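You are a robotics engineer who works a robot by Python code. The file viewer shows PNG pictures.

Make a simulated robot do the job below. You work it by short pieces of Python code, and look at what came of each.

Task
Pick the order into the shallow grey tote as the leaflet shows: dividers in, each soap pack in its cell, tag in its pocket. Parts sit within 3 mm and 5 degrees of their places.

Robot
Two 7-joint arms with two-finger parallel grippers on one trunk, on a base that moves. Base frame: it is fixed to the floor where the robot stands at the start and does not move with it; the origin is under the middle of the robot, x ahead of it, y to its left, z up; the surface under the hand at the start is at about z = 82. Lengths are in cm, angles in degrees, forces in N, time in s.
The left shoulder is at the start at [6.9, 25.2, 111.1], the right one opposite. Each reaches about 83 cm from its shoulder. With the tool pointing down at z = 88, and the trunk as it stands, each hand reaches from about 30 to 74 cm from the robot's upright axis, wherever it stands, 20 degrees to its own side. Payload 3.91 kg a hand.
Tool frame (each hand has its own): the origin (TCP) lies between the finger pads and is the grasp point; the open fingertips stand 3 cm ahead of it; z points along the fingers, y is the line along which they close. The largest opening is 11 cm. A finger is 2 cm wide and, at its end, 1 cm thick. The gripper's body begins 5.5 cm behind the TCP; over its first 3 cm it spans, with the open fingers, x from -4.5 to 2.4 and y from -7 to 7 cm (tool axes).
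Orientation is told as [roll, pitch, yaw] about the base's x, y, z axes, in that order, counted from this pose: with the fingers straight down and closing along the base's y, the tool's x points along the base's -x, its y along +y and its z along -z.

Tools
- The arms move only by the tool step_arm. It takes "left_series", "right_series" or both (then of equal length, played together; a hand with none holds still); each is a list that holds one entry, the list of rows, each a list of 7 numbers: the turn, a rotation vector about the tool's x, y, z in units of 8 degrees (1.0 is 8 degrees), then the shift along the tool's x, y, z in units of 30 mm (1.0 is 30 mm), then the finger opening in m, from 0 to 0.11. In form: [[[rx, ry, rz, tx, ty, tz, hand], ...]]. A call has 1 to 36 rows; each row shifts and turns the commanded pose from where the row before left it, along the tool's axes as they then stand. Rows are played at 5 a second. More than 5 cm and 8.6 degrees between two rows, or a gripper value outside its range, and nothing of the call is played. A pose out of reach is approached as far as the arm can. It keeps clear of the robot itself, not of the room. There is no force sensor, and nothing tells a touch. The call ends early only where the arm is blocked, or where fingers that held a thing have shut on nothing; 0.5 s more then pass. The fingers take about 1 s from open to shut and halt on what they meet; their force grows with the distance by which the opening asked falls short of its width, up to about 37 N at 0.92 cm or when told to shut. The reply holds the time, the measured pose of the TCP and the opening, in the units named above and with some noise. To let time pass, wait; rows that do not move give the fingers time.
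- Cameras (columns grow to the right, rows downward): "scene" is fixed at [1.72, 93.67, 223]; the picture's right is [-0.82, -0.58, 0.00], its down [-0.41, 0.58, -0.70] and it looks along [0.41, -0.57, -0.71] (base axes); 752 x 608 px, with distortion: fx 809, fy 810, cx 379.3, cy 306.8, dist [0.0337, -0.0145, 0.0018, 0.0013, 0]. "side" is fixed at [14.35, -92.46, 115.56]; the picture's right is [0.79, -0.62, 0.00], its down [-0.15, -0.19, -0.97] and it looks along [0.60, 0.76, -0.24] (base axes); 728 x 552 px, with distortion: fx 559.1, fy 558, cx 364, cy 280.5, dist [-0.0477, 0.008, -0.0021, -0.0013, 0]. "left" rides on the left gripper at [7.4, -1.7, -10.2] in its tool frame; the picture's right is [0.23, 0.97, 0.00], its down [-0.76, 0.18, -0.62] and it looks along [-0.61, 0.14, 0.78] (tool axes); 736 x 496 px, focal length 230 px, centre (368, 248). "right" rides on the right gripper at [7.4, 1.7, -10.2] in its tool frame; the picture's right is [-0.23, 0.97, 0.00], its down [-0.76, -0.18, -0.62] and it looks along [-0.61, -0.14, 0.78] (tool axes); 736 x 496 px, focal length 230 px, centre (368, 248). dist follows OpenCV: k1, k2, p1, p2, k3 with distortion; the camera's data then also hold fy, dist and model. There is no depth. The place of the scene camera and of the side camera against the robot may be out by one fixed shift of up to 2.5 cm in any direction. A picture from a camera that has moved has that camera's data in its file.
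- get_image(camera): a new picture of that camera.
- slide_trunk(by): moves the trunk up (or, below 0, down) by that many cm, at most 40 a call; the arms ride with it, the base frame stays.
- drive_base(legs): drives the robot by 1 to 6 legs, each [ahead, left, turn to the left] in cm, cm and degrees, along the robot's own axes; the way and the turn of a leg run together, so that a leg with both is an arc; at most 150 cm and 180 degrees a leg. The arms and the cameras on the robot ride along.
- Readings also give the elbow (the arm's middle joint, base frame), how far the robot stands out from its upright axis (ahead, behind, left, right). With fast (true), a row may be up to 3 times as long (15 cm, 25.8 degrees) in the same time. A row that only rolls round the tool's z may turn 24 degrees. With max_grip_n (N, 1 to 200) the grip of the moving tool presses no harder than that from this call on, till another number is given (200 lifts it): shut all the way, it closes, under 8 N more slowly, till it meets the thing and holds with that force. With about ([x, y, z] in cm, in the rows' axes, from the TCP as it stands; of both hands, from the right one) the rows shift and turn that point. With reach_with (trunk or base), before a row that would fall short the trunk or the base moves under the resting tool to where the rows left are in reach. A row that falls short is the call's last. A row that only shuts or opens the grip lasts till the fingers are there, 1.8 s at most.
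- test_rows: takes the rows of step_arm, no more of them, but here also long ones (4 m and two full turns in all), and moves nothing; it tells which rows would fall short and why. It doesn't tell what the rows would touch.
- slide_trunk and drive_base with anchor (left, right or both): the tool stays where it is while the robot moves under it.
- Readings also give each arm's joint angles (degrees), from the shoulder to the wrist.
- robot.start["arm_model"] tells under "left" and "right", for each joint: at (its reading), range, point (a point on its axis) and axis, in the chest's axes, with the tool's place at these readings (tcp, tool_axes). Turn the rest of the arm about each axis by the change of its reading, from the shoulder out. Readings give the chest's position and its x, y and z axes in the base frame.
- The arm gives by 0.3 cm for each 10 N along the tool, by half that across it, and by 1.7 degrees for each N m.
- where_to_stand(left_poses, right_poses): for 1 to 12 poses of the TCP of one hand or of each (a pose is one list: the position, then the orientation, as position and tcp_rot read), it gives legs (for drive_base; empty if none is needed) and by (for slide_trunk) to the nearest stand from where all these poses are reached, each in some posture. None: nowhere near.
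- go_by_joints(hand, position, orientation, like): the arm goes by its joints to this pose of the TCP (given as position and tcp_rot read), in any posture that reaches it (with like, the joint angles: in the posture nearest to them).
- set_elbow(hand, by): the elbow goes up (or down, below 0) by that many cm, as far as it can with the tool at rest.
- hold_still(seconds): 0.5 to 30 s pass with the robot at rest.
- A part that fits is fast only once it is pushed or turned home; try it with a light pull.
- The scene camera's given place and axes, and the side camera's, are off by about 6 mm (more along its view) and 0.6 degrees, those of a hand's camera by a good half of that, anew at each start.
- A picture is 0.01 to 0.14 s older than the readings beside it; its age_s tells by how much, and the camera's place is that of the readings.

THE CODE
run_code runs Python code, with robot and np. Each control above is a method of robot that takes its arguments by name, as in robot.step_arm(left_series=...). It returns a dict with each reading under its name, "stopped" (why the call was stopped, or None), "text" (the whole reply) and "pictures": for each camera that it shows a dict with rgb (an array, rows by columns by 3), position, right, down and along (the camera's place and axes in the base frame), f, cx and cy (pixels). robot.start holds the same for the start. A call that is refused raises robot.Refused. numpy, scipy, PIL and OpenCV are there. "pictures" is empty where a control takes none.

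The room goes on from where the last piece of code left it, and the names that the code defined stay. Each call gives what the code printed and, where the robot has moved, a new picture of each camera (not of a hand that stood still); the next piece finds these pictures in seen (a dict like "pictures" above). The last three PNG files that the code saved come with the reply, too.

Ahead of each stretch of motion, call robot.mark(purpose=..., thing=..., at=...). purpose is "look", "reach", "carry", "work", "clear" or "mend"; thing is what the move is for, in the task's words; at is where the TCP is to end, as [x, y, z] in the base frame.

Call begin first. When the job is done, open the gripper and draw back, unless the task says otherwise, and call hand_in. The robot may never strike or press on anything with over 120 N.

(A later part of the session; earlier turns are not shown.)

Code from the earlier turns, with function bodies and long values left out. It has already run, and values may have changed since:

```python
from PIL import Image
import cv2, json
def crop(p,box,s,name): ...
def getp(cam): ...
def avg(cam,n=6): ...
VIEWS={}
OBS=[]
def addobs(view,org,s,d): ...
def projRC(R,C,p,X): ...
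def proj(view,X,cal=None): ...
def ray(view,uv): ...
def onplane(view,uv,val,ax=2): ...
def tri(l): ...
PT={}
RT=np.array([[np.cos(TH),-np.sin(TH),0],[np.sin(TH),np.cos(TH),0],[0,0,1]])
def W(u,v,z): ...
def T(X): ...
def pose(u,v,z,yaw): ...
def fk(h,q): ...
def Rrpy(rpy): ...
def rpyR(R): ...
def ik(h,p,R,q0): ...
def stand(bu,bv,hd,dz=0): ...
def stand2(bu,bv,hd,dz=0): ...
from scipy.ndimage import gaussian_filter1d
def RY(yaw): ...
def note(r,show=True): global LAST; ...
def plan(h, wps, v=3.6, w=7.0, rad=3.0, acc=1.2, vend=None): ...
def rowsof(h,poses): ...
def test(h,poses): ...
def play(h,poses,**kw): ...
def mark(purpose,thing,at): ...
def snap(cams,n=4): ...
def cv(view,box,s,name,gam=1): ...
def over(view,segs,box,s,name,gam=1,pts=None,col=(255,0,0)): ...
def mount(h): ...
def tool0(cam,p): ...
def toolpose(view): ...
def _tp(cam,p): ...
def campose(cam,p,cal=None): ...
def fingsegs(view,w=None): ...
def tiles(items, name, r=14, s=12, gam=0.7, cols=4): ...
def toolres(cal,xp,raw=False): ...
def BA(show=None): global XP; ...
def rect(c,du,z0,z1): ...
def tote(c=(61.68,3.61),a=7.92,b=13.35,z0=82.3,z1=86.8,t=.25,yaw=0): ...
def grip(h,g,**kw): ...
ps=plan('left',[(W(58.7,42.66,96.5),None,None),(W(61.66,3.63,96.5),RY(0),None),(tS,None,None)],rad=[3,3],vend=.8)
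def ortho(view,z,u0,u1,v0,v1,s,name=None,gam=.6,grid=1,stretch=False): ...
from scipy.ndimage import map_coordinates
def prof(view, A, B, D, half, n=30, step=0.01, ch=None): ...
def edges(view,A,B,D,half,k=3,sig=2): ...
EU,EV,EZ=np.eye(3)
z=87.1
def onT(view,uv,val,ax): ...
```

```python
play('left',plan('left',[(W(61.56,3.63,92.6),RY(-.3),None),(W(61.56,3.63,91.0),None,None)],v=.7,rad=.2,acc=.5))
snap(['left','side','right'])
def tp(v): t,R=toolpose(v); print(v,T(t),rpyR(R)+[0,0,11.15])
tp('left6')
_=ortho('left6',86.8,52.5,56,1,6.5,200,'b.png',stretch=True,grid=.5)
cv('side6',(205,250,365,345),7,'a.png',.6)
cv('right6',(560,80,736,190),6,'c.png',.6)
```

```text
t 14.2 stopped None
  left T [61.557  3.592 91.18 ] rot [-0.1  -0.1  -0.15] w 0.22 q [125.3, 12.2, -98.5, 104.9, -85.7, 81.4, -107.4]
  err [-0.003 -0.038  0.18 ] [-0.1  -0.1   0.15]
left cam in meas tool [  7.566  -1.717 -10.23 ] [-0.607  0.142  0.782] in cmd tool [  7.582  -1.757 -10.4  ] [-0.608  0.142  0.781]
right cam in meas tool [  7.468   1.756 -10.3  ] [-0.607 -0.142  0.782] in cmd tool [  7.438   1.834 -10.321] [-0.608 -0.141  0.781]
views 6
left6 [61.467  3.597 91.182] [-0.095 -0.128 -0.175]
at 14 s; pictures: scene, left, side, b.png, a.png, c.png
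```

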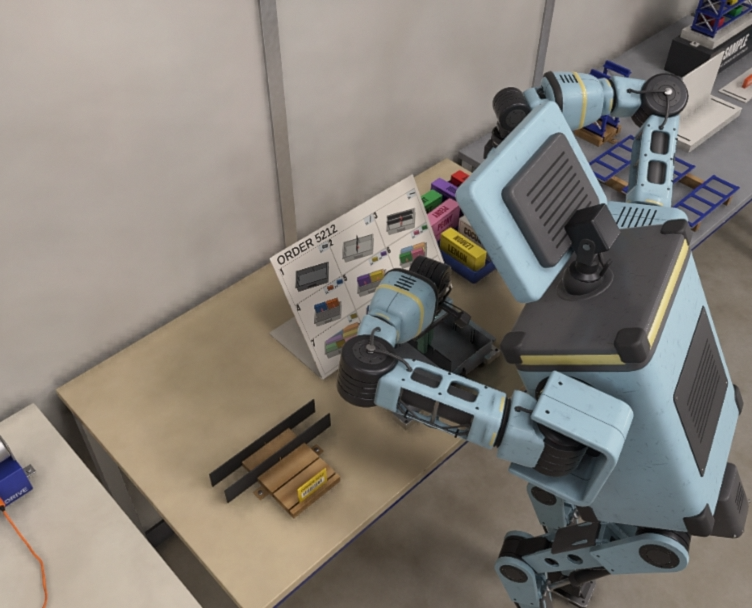

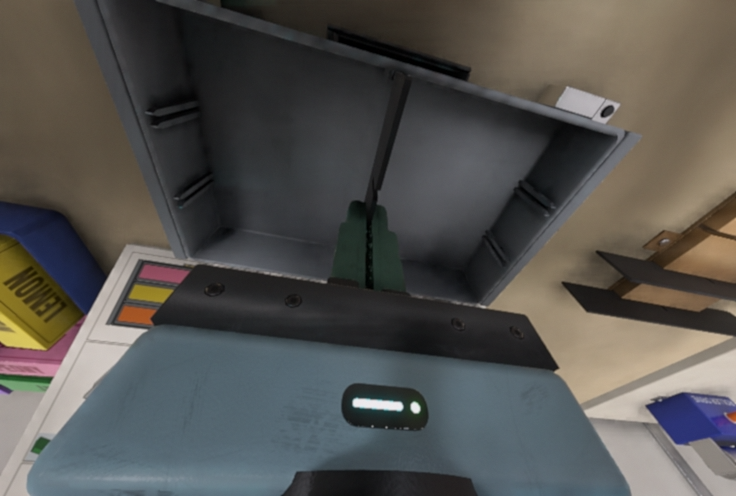

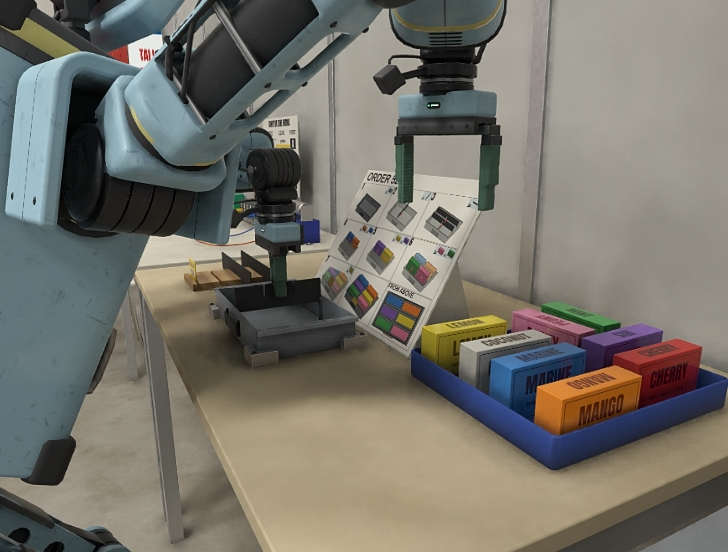

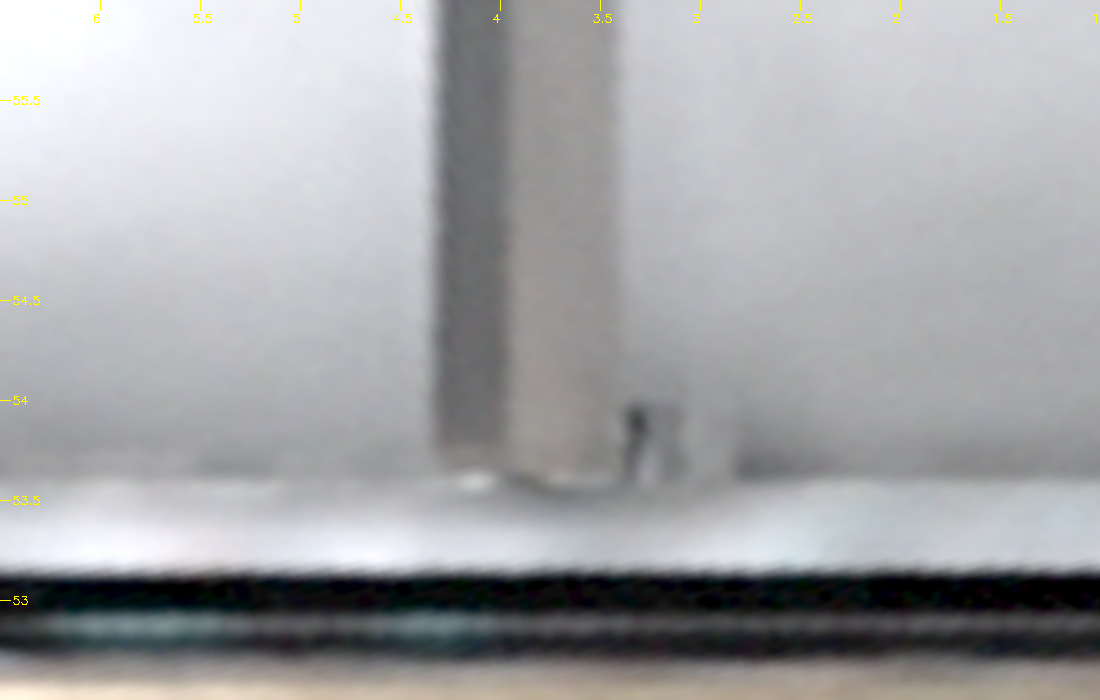

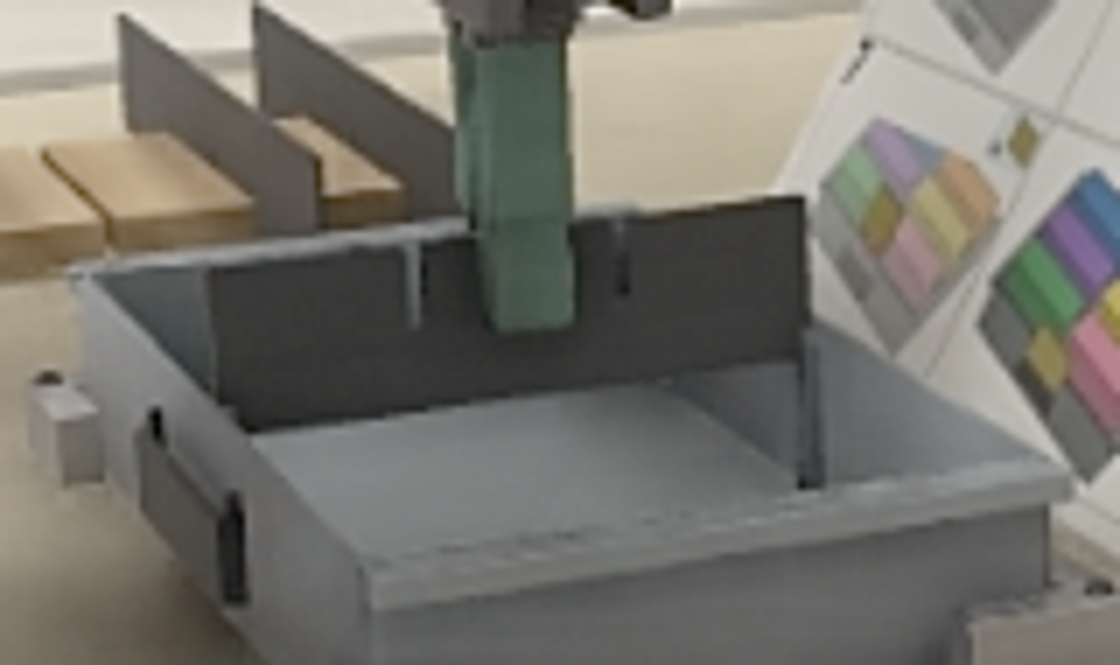

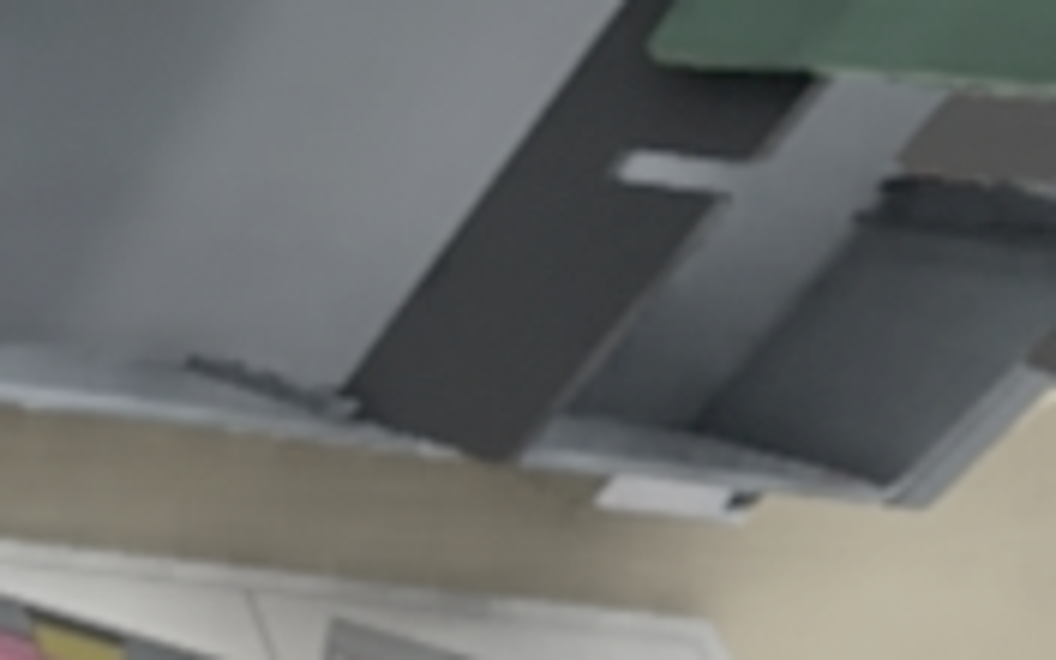

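```python
play('left',plan('left',[(W(61.56,3.64,87.1),None,None)],v=.9,acc=.6,vend=.3))
snap(['left','side','right']);tp('left7')
def pair(v1,v2,box,s,name,gam=.6):
    ims=[]
    for v in (v1,v2):
        a=(255*(VIEWS[v][1]['rgb']/255.)**gam).astype(np.uint8);im=Image.fromarray(a).crop(box);ims.append(np.array(im.resize((int(im.width*s),int(im.height*s)),Image.BICUBIC)))
    Image.fromarray(np.hstack(ims)).save(name)
pair('left5','left7',(330,50,450,230),6,'b.png')
over('side7',rect((61.62,3.52),np.array([7.8,0]),82.5,86.75),(205,260,365,355),8,'a.png',.6)
over('right7',rect((61.62,3.52),np.array([7.8,0]),82.5,86.75),(560,60,736,190),6,'c.png',.6)
```

```text
t 16.0 stopped None
  left T [61.581  3.678 87.36 ] rot [-0.1   0.2  -0.05] w 0.22 q [121.7, 11.6, -101.2, 104.0, -89.6, 79.0, -107.3]
  err [0.021 0.038 0.26 ] [-0.099  0.2    0.25 ]
left cam in meas tool [  7.427  -1.767 -10.231] [-0.607  0.139  0.782] in cmd tool [  7.362  -1.743 -10.52 ] [-0.604  0.14   0.785]
right cam in meas tool [  7.47    1.747 -10.29 ] [-0.608 -0.142  0.781] in cmd tool [  7.458   1.836 -10.321] [-0.608 -0.141  0.781]
views 7
left7 [61.561  3.648 87.361] [-0.132  0.184 -0.179]
at 16 s; pictures: scene, left, side, b.png, a.png, c.png
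```

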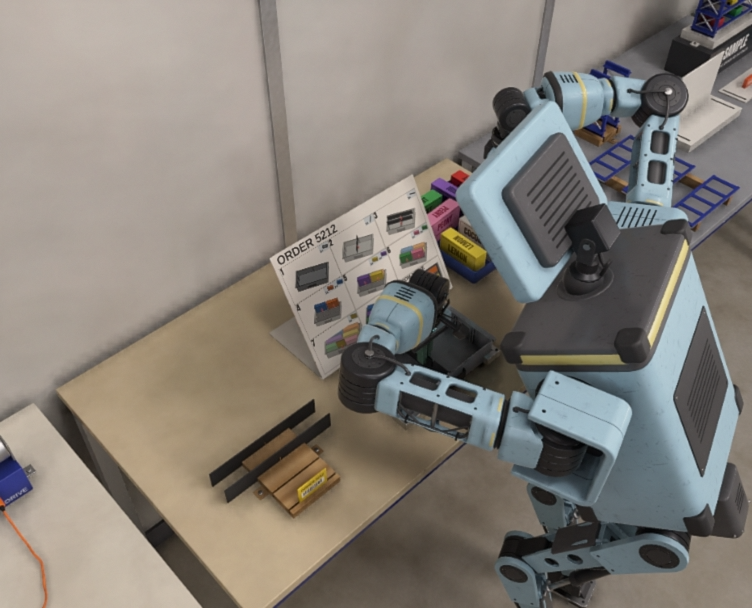

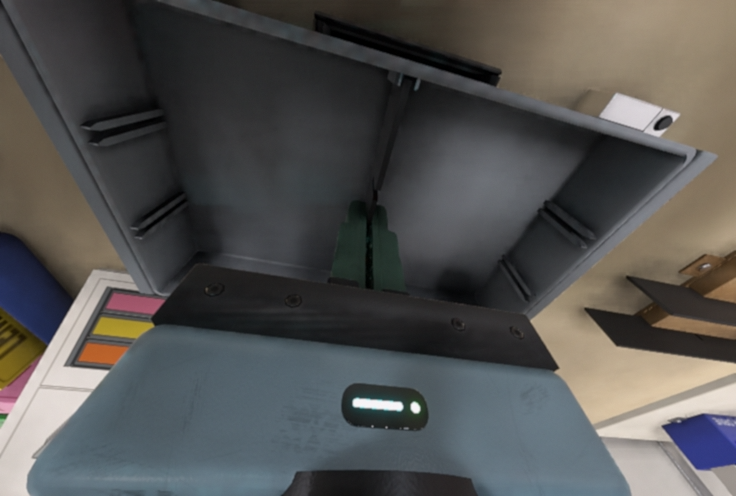

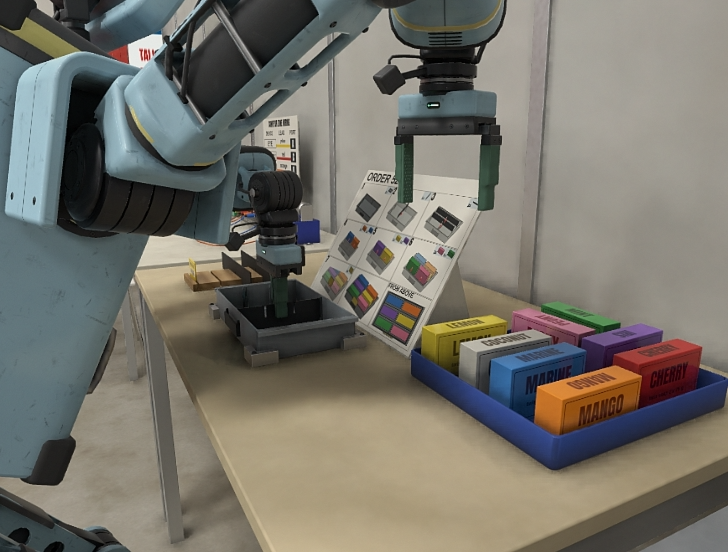

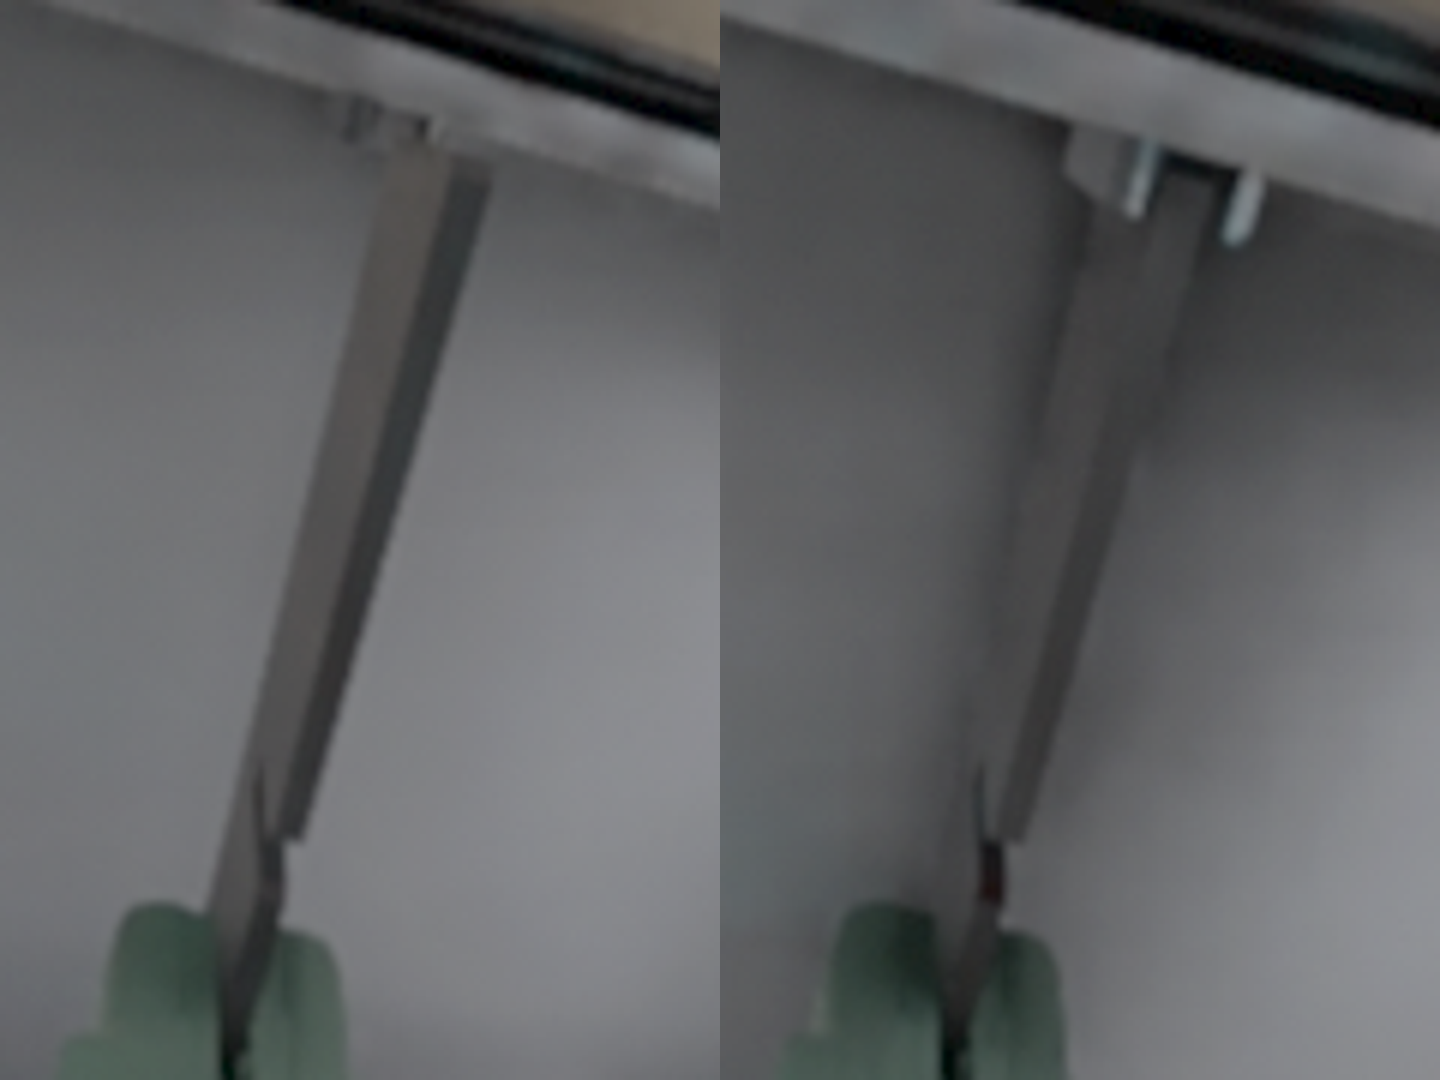

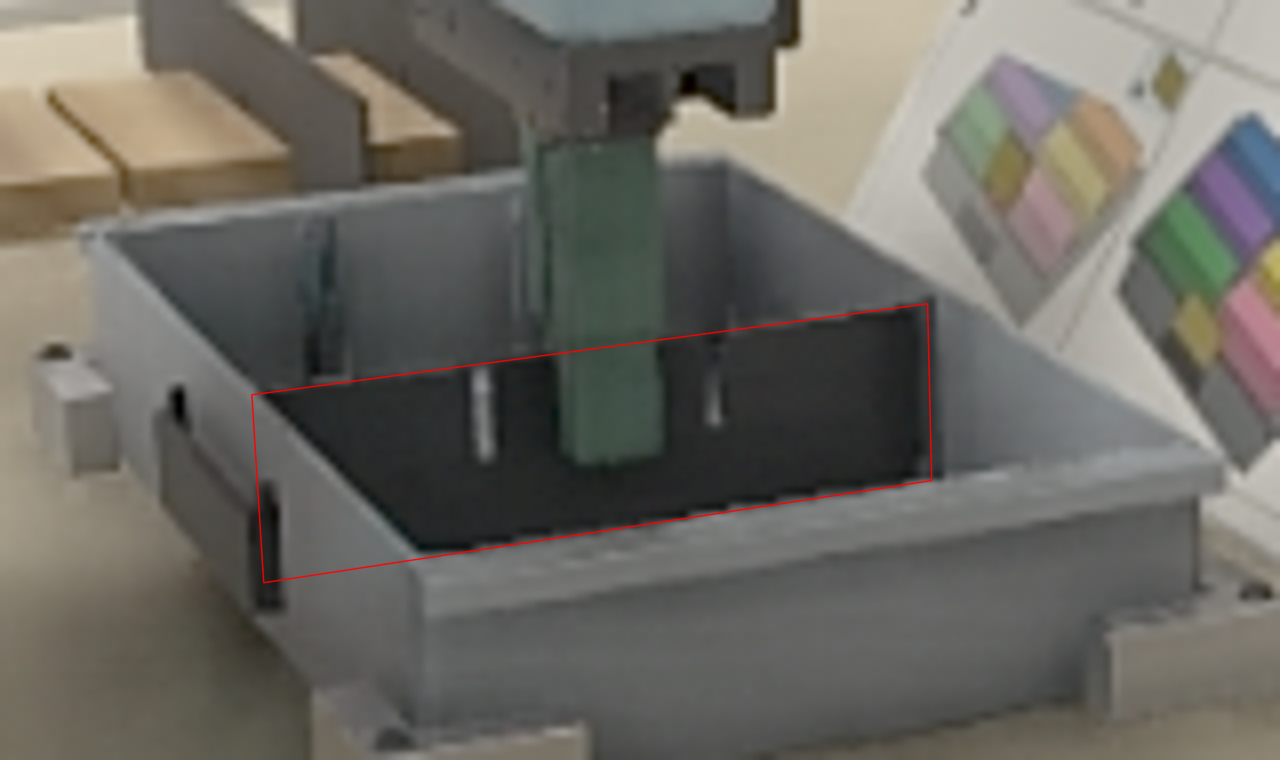

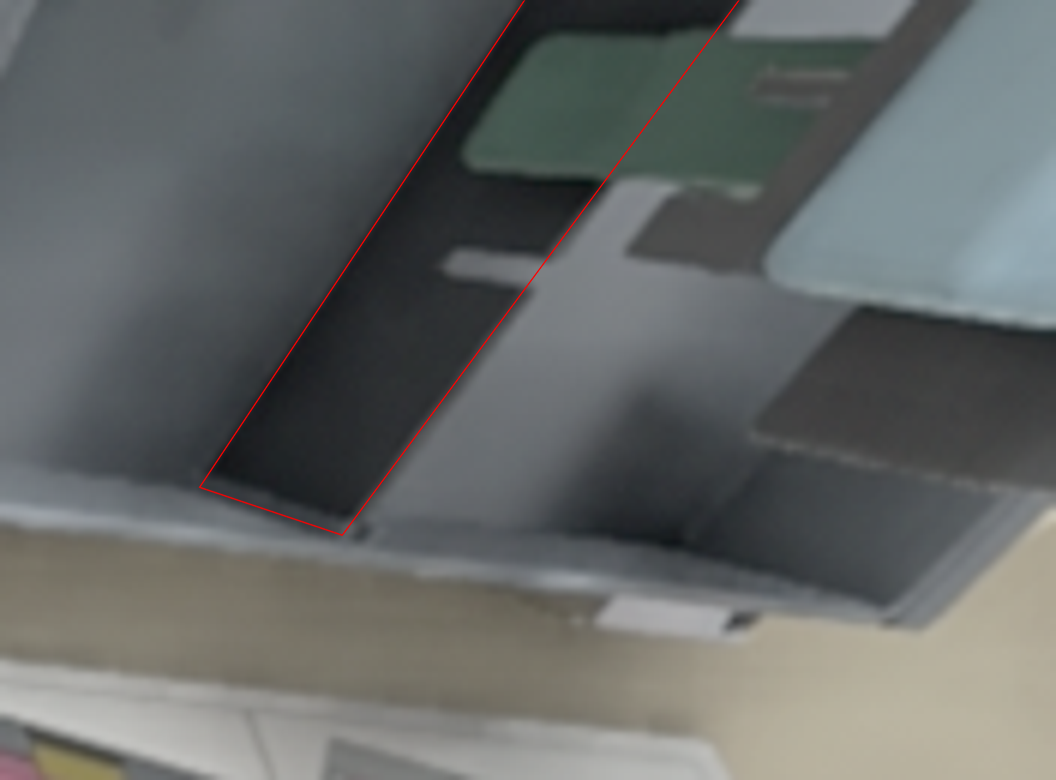

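```python
mark('work','short divider',W(61.56,3.64,87.3))
play('left',plan('left',[(W(61.56,3.64,86.65),None,None)],v=.3,acc=.3))
snap(['left','side','right']);tp('left8')
def shift(v1,v2,box):
    a,b=[cv2.GaussianBlur(cv2.cvtColor(VIEWS[v][1]['rgb'],cv2.COLOR_RGB2GRAY).astype(np.float32),(0,0),.8) for v in(v1,v2)]
    M=np.array([[1,0,box[0]],[0,1,box[1]]],np.float32)
    try: c,M=cv2.findTransformECC(a[box[1]:box[3],box[0]:box[2]].copy(),b,M,cv2.MOTION_TRANSLATION,(3,100,1e-6),None,1)
    except Exception as e: return None
    return M[:,2]-box[:2],round(c,2)
for b in [(75,105,125,150),(640,105,690,145),(560,215,600,255),(365,175,390,200)]: print(shift('left7','left8',b))
print(shift('right7','right8',(628,95,652,113)),shift('side7','side8',(258,302,273,322)))
```

```text
t 16.7 stopped None
  left T [61.579  3.688 87.35 ] rot [-0.2   0.2  -0.05] w 0.22 q [121.7, 11.7, -101.1, 104.0, -89.7, 78.9, -107.3]
  err [0.019 0.048 0.7  ] [-0.199  0.201  0.25 ]
left cam in meas tool [  7.429  -1.775 -10.228] [-0.608  0.139  0.782] in cmd tool [  7.366  -1.724 -10.96 ] [-0.604  0.139  0.785]
right cam in meas tool [  7.398   1.827 -10.08 ] [-0.607 -0.141  0.782] in cmd tool [  7.465   1.787 -10.161] [-0.607 -0.14   0.782]
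views 8
left8 [61.559  3.655 87.35 ] [-0.228  0.173 -0.171]
(array([ 0.233, -0.051]), 1.0)
(array([0.472, 0.263]), 1.0)
(array([0.244, 0.355]), 0.99)
(array([ 0.001, -0.022]), 1.0)
(array([0.014, 0.016]), 1.0) (array([-0.059, -0.06 ]), 1.0)
at 17 s; pictures: scene, side
```

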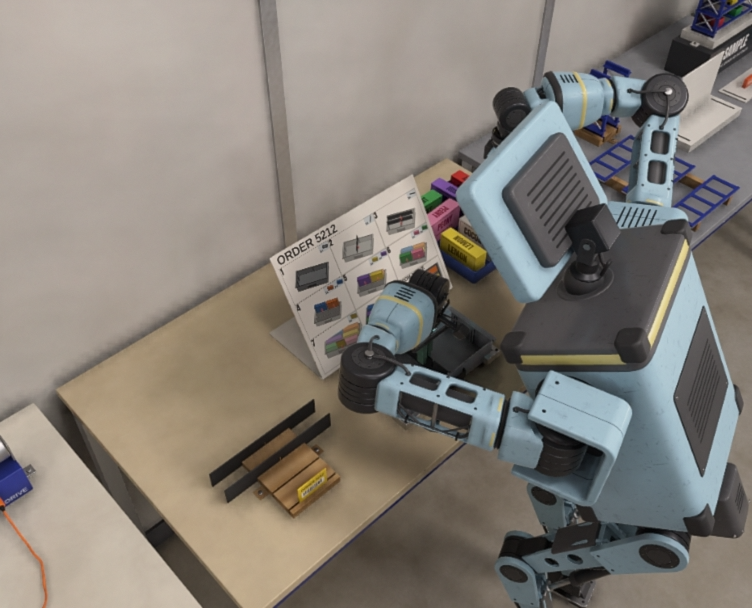

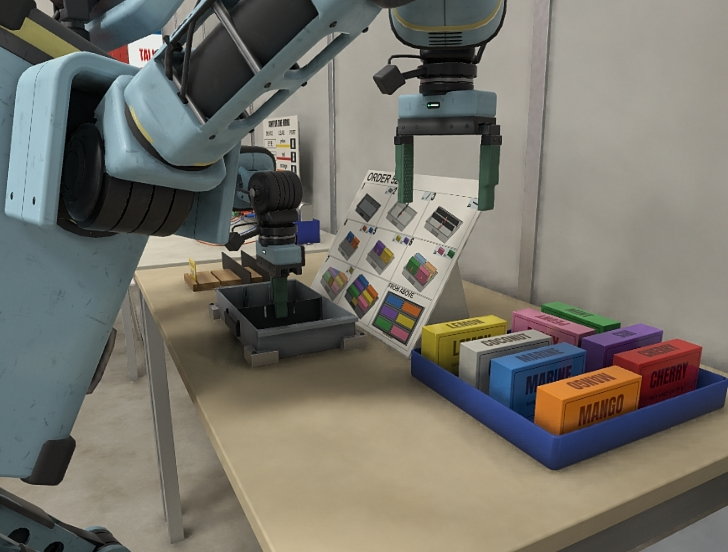

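```python
play('left',plan('left',[(W(61.56,3.64,87.6),None,None)],v=.5,acc=.5))
snap(['left','side','right']);tp('left9')
for b in [(75,105,125,150),(640,105,690,145),(560,215,600,255),(365,175,390,200)]: print(shift('left7','left9',b))
print(shift('right7','right9',(628,95,652,113)),shift('side7','side9',(258,302,273,322)),'tote',shift('side7','side9',(335,308,362,330)))
```

```text
t 17.6 stopped None
  left T [61.687  3.556 87.81 ] rot [-0.1  -0.1  -0.15] w 0.22 q [122.0, 11.8, -100.9, 104.4, -89.7, 79.2, -107.0]
  err [ 0.127 -0.084  0.21 ] [-0.1  -0.1   0.15]
left cam in meas tool [  7.462  -1.676 -10.16 ] [-0.608  0.142  0.781] in cmd tool [  7.349  -1.761 -10.36 ] [-0.609  0.142  0.781]
right cam in meas tool [  7.398   1.827 -10.08 ] [-0.607 -0.141  0.782] in cmd tool [  7.434   1.793 -10.171] [-0.607 -0.14   0.782]
views 9
left9 [61.649  3.582 87.777] [-0.089 -0.137 -0.182]
(array([ 5.251, -1.164]), 0.99)
(array([-3.522, -0.587]), 1.0)
(array([-3.075, -2.179]), 0.98)
(array([0.038, 0.002]), 1.0)
(array([2.228, 0.081]), 1.0) (array([-0.042, -0.692]), 0.98) tote (array([ 0.022, -0.002]), 1.0)
at 18 s; pictures: scene, left, side
```

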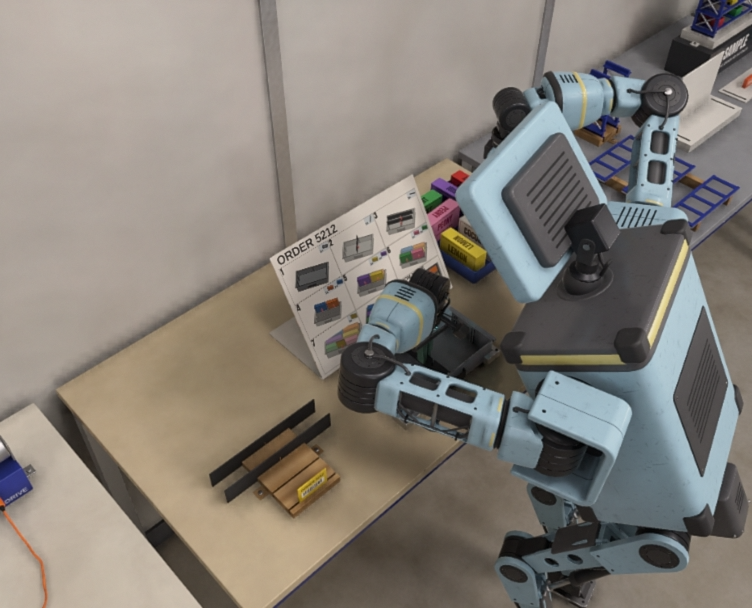

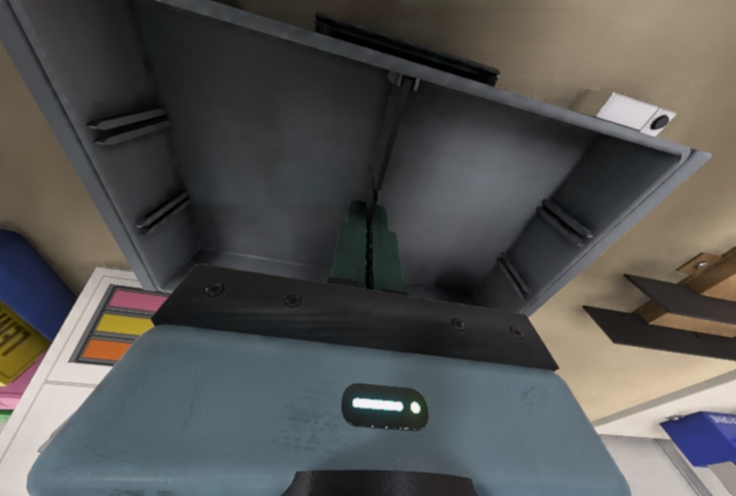

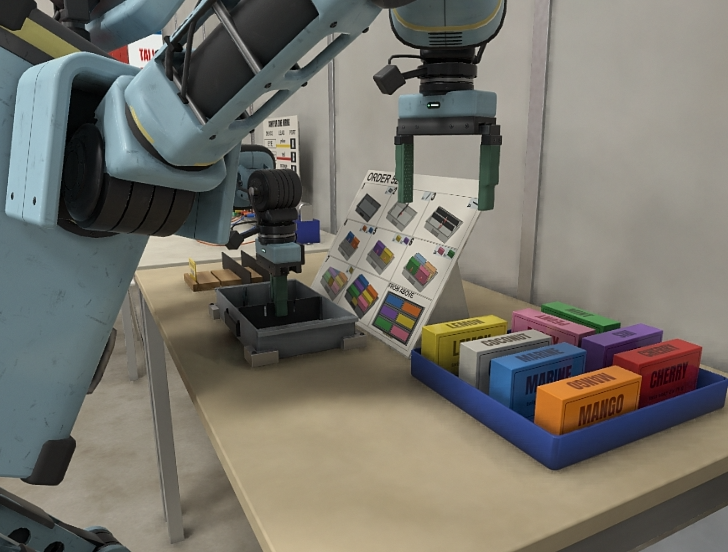

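```python
cv('left7',(70,95,230,300),7,'a.png',.55)
cv('left7',(470,130,730,330),6,'b.png',.55)
pair('left5','left5',(160,80,260,250),7,'c.png',.55)
a=Image.open('c.png'); cv('left5',(455,130,555,300),7,'c.png',.55); a.paste(Image.open('c.png'),(700,0)); a.save('c.png')
```

```text
Traceback (most recent call last):
  File "code29", line 5, in <module>
    a=Image.open('c.png'); cv('left5',(455,130,555,300),7,'c.png',.55); a.paste(Image.open('c.png'),(700,0)); a.save('c.png')
                                                                        ~~~~~~~^^^^^^^^^^^^^^^^^^^^^^^^^^^^^
OSError: unrecognized data stream contents when reading image file
at 18 s; pictures: a.png, b.png, c.png
```

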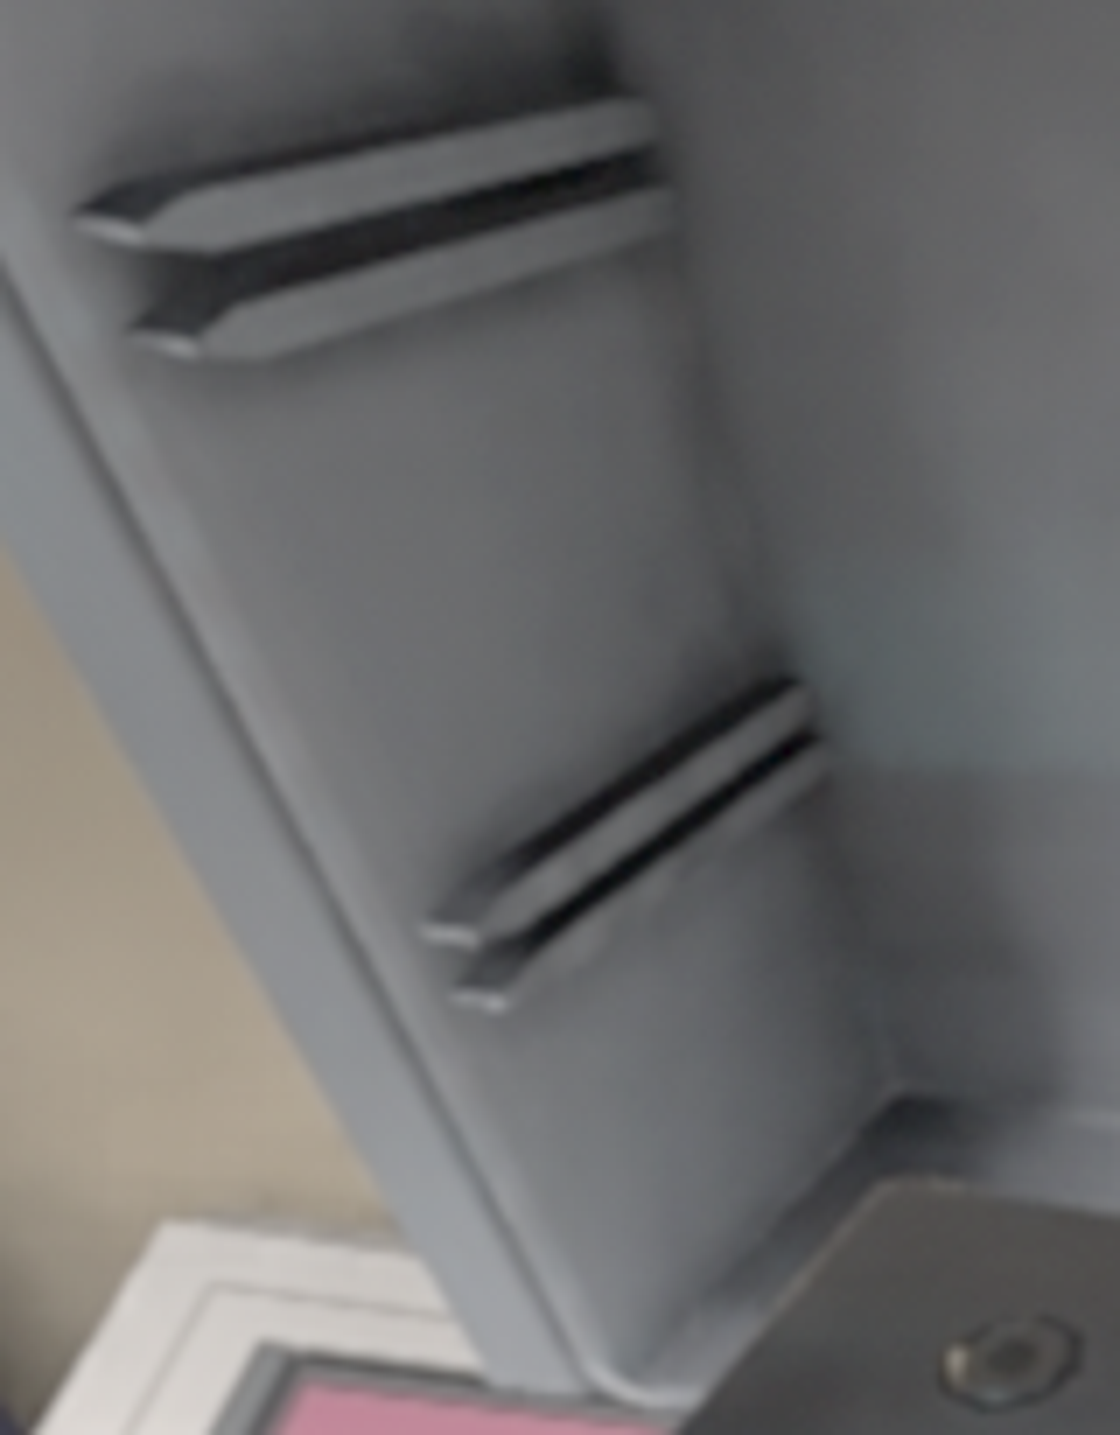

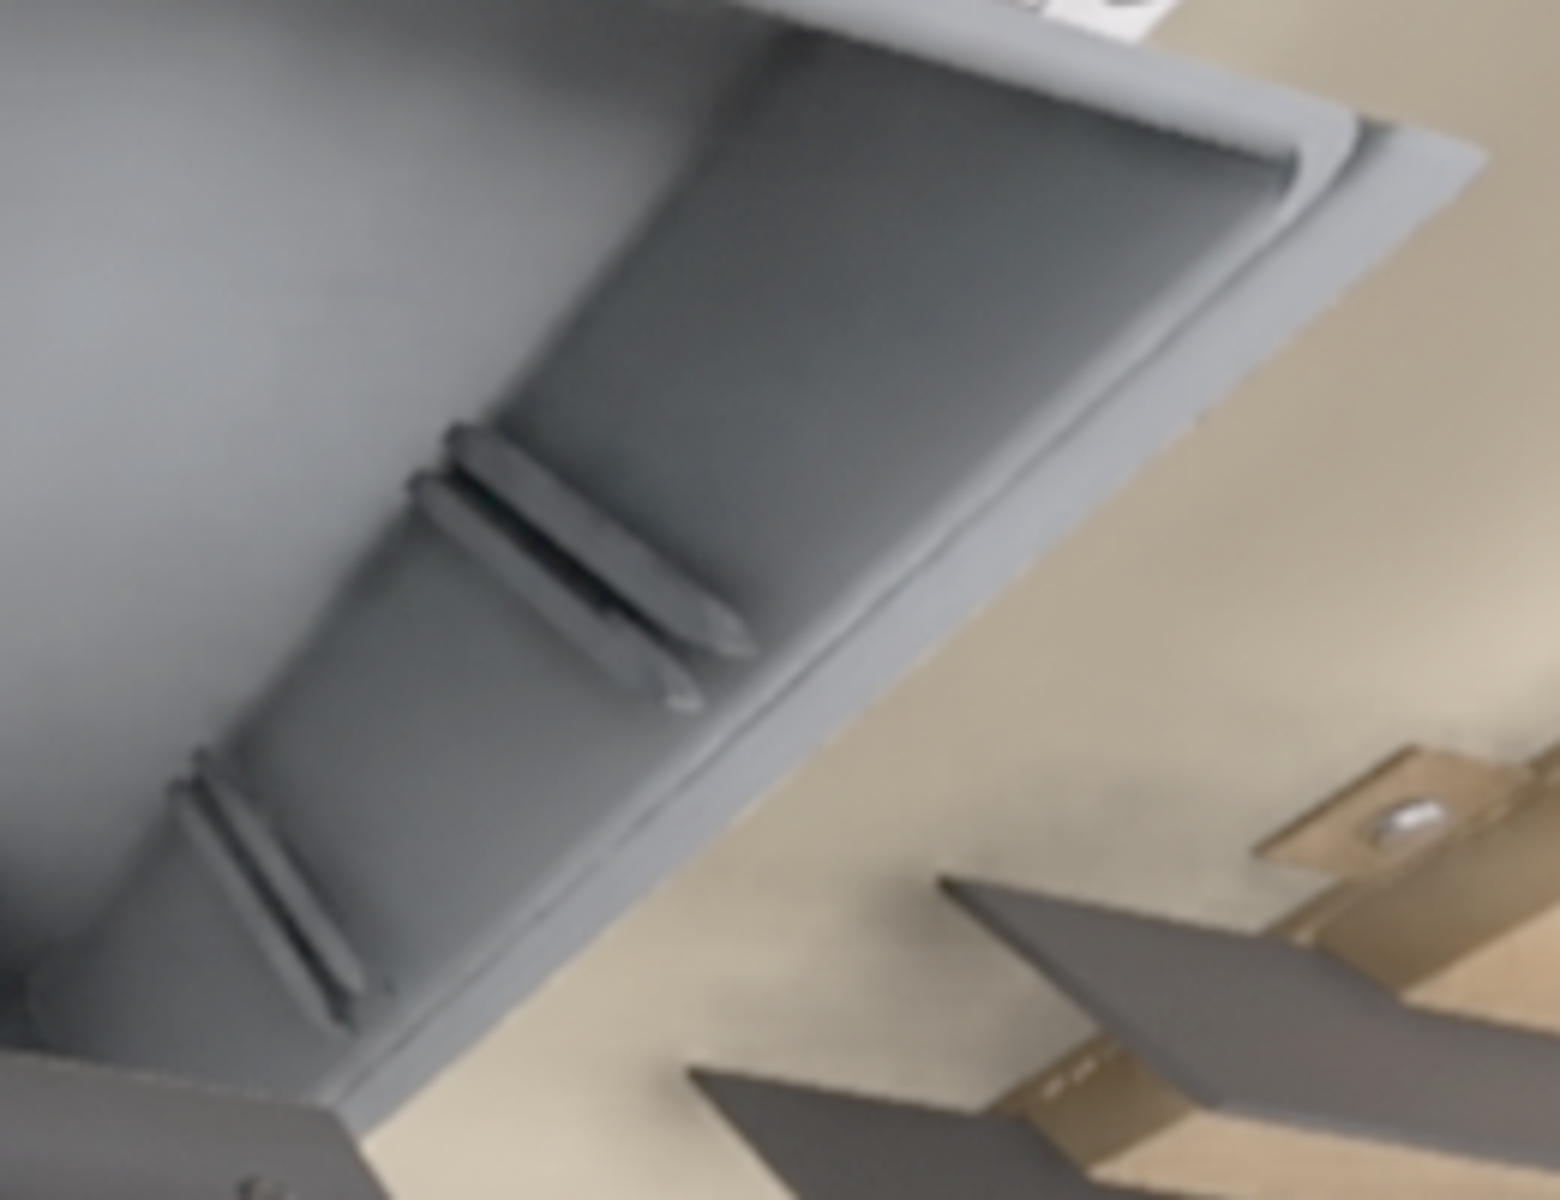

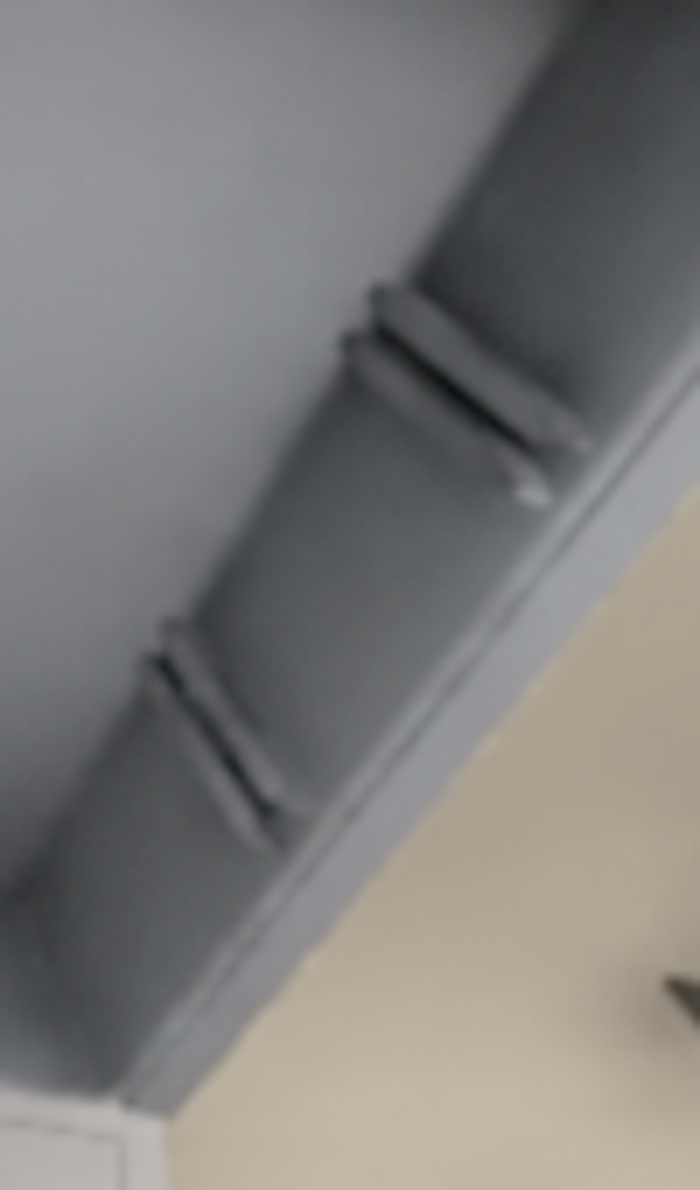

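```python
addobs('left7',(470,130),6,dict(oFL=(1494,152),L1br=(932,875),L2br=(685,1067),e1=(1250,853),e2=(1410,743),L1tr=(1205,1105)))
addobs('left7',(70,95),7,dict(oBR=(490,1387),lfBR=(163,1219)))
addobs('left7',(0,0),1,dict(sFL=(663.6,123.3)))
addobs('left5',(60,0),2.3,dict(lfBR=(184,527),e2=(1340,505.5),oFL=(1273,291)))
tiles([(o[0],o[2]) for o in OBS if o[0]=='left7'],'a.png',gam=.6,cols=5,s=9)
BA(lambda n:n[0] in 'sSLTfeo');tp('left7');tp('left3');tp('left5')
for q in [(655,118),(678,207),(812,705),(830,758),(140,238),(195,350),(476,940),(502,1003)]: print(onT('left7',np.array(q)/7+[70,95],-9.34,1))
for q in [(447,436),(411,486),(198,756),(172,792),(725,640),(672,704),(360,990),(330,1030)]: print(onT('left7',np.array(q)/6+[470,130],16.62,1))
```

```text
scene [-0.254  0.127 -0.024  0.157  0.855  1.228] +- [0.103 0.118 0.086 0.378 0.334 0.272]
side [-0.003 -0.121  0.183  0.023  0.898  0.439] +- [0.085 0.061 0.093 0.11  0.14  0.142]
left [-0.361 -0.035 -0.031  0.169 -0.186 -0.584] +- [0.091 0.065 0.053 0.016 0.037 0.058]
right [ 0.284  0.062 -0.204  0.225 -0.194  0.01 ] +- [0.102 0.068 0.056 0.016 0.037 0.056]
XP [ 0.959  0.13   2.995  2.314 -6.436  2.542  4.626] tool res max 2.9331018563366724
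left0 rms 0.46 [-0.026  0.001  0.054  0.013 -0.002  0.014] []
left1 rms 0.36 [-0.04  -0.004 -0.013 -0.005 -0.03   0.016] []
left2 rms 0.37 [ 0.017  0.021 -0.054 -0.022  0.053  0.003] []
left3 rms 0.17 [ 0.034  0.007  0.031 -0.028  0.001 -0.021] []
left5 rms 0.31 [-0.02  -0.027 -0.014  0.062 -0.005  0.031] []
left7 rms 0.29 [ 0.097 -0.056 -0.066  0.038 -0.006 -0.047] []
right0 rms 0.59 [-0.057  0.038  0.033 -0.01  -0.013  0.009] [('oFL', array([ 0.7, -0.9]))]
right2 rms 0.48 [ 0.003  0.019 -0.039 -0.04   0.006 -0.006] []
scene0 rms 0.33  []
scene1 rms 0.27  []
side0 rms 0.34  []
L1br [63.64  29.472 82.447] [0.06  0.074 0.092]
L1tl [63.59  55.889 86.764] [0.082 0.076 0.116]
L1tr [63.649 29.447 86.702] [0.056 0.069 0.082]
L2br [68.642 29.475 82.46 ] [0.067 0.069 0.093]
L2tl [68.609 55.873 86.796] [0.077 0.074 0.108]
L2tr [68.66  29.452 86.71 ] [0.066 0.069 0.089]
Sbr [58.518 34.913 82.609] [0.102 0.081 0.17 ]
Stl [58.605 50.444 86.619] [0.058 0.065 0.106]
Str [58.642 34.862 86.787] [0.039 0.04  0.108]
Ttl [53.623 46.167 87.97 ] [0.048 0.055 0.107]
Ttr [53.659 39.111 87.97 ] [0.037 0.041 0.082]
e1 [62.265 34.469 82.103] [0.042 0.044 0.087]
e2 [59.958 34.451 82.085] [0.04  0.043 0.087]
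fBL [69.38  17.023 82.423] [0.072 0.072 0.096]
oBL [69.823 18.236 87.087] [0.064 0.062 0.087]
oBR [ 69.888 -11.036  87.049] [0.052 0.047 0.075]
oFL [53.321 18.172 87.164] [0.035 0.069 0.085]
sBR [ 70.623 -10.788  84.07 ] [0.08  0.077 0.114]
sFL [52.6   18.026 84.037] [0.035 0.056 0.083]
sFR [ 52.597 -10.788  84.085] [0.058 0.051 0.086]
left7 [61.599  3.65  87.314] [-0.025  0.148 -0.244]
left3 [58.619 42.652 87.382] [-0.218  0.186 90.003]
left5 [61.756  3.642 93.29 ] [-0.104 -0.114  0.288]
[58.637 -9.34  82.162]
[59.328 -9.34  82.188]
[64.123 -9.34  82.289]
[64.778 -9.34  82.248]
[58.623 -9.34  86.8  ]
[59.303 -9.34  86.79 ]
[64.049 -9.34  86.784]
[64.691 -9.34  86.816]
[58.661 16.62  82.401]
[59.359 16.62  82.444]
[64.003 16.62  82.438]
[64.703 16.62  82.474]
[58.55 16.62 86.86]
[59.298 16.62  86.956]
[64.019 16.62  86.82 ]
[64.68  16.62  86.922]
at 18 s; pictures: a.png
```

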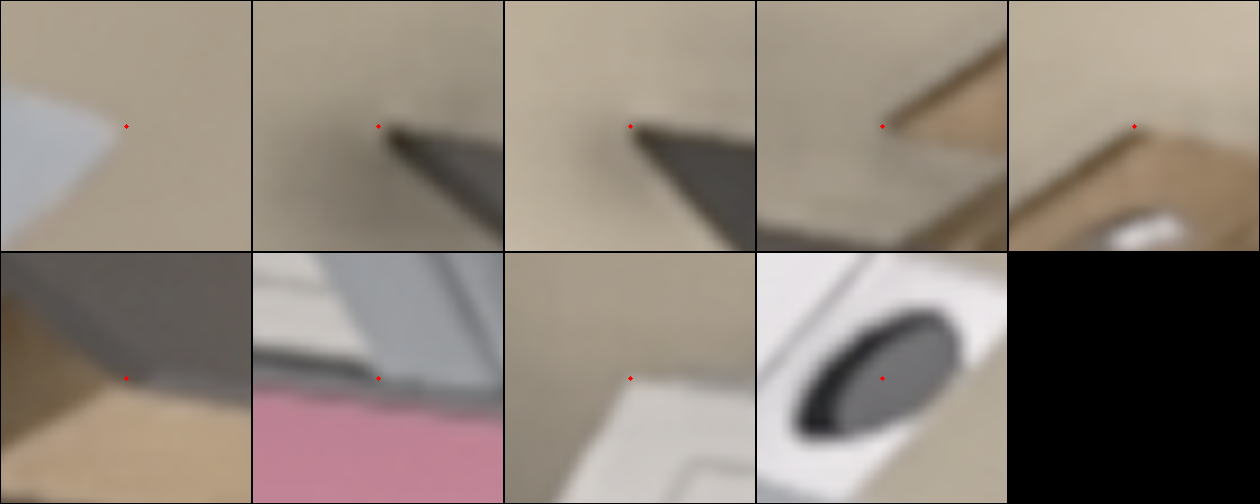

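```python
play('left',plan('left',[(W(61.56,3.64,86.85),None,None)],v=.4,acc=.4))
mark('clear','short divider',W(61.56,3.64,94))
grip('left',2.6)
gL=W(68.66,38.7,87.4)
mark('reach','long divider',gL)
ps=plan('left',[(W(61.56,3.64,95),None,None),(W(68.66,38.7,95),RY(90),None),(gL,None,None)],rad=3,vend=.8)
play('left',ps)
snap(['left','side','right','scene']);tp('left10')
over('left10',rect((68.66,42.665),np.array([0,13.215]),82.45,86.72),(200,0,600,320),4,'a.png',.7,pts=[PT[k] for k in['w1','w2','w5','e1','e2','rR','Ttr']])
cv('scene10',(340,295,505,435),7,'b.png',.6)
```

```text
t 18.5 stopped None
  left T [61.695  3.619 87.41 ] rot [-0.1   0.2  -0.05] w 0.22 q [122.4, 11.5, -101.8, 104.0, -89.1, 78.3, -107.3]
  err [ 0.135 -0.021  0.56 ] [-0.099  0.2    0.25 ]
t 19.2 stopped None
  left T [61.528  3.688 86.89 ] rot [-0.1   0.2  -0.05] w 2.63 q [121.9, 11.4, -102.2, 103.9, -89.7, 78.0, -107.2]
  err [-0.032  0.048  0.04 ] [-0.099  0.2    0.25 ]
t 23.8 stopped None
  left T [68.637 38.571 87.39 ] rot [ 0.    0.1  89.95] w 2.63 q [121.8, 41.3, -103.8, 78.2, -85.2, 78.9, -73.0]
  err [-0.023 -0.129 -0.01 ] [-0.1   0.   -0.05]
left cam in meas tool [  7.495  -1.572 -10.147] [-0.607  0.141  0.782] in cmd tool [  7.607  -1.543 -10.15 ] [-0.606  0.14   0.783]
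right cam in meas tool [  7.398   1.827 -10.07 ] [-0.607 -0.141  0.782] in cmd tool [  7.414   1.79  -10.151] [-0.607 -0.14   0.782]
views 10
left10 [68.562 38.517 87.35 ] [-0.021  0.073 89.91 ]
at 24 s; pictures: scene, left, side, a.png, b.png
```

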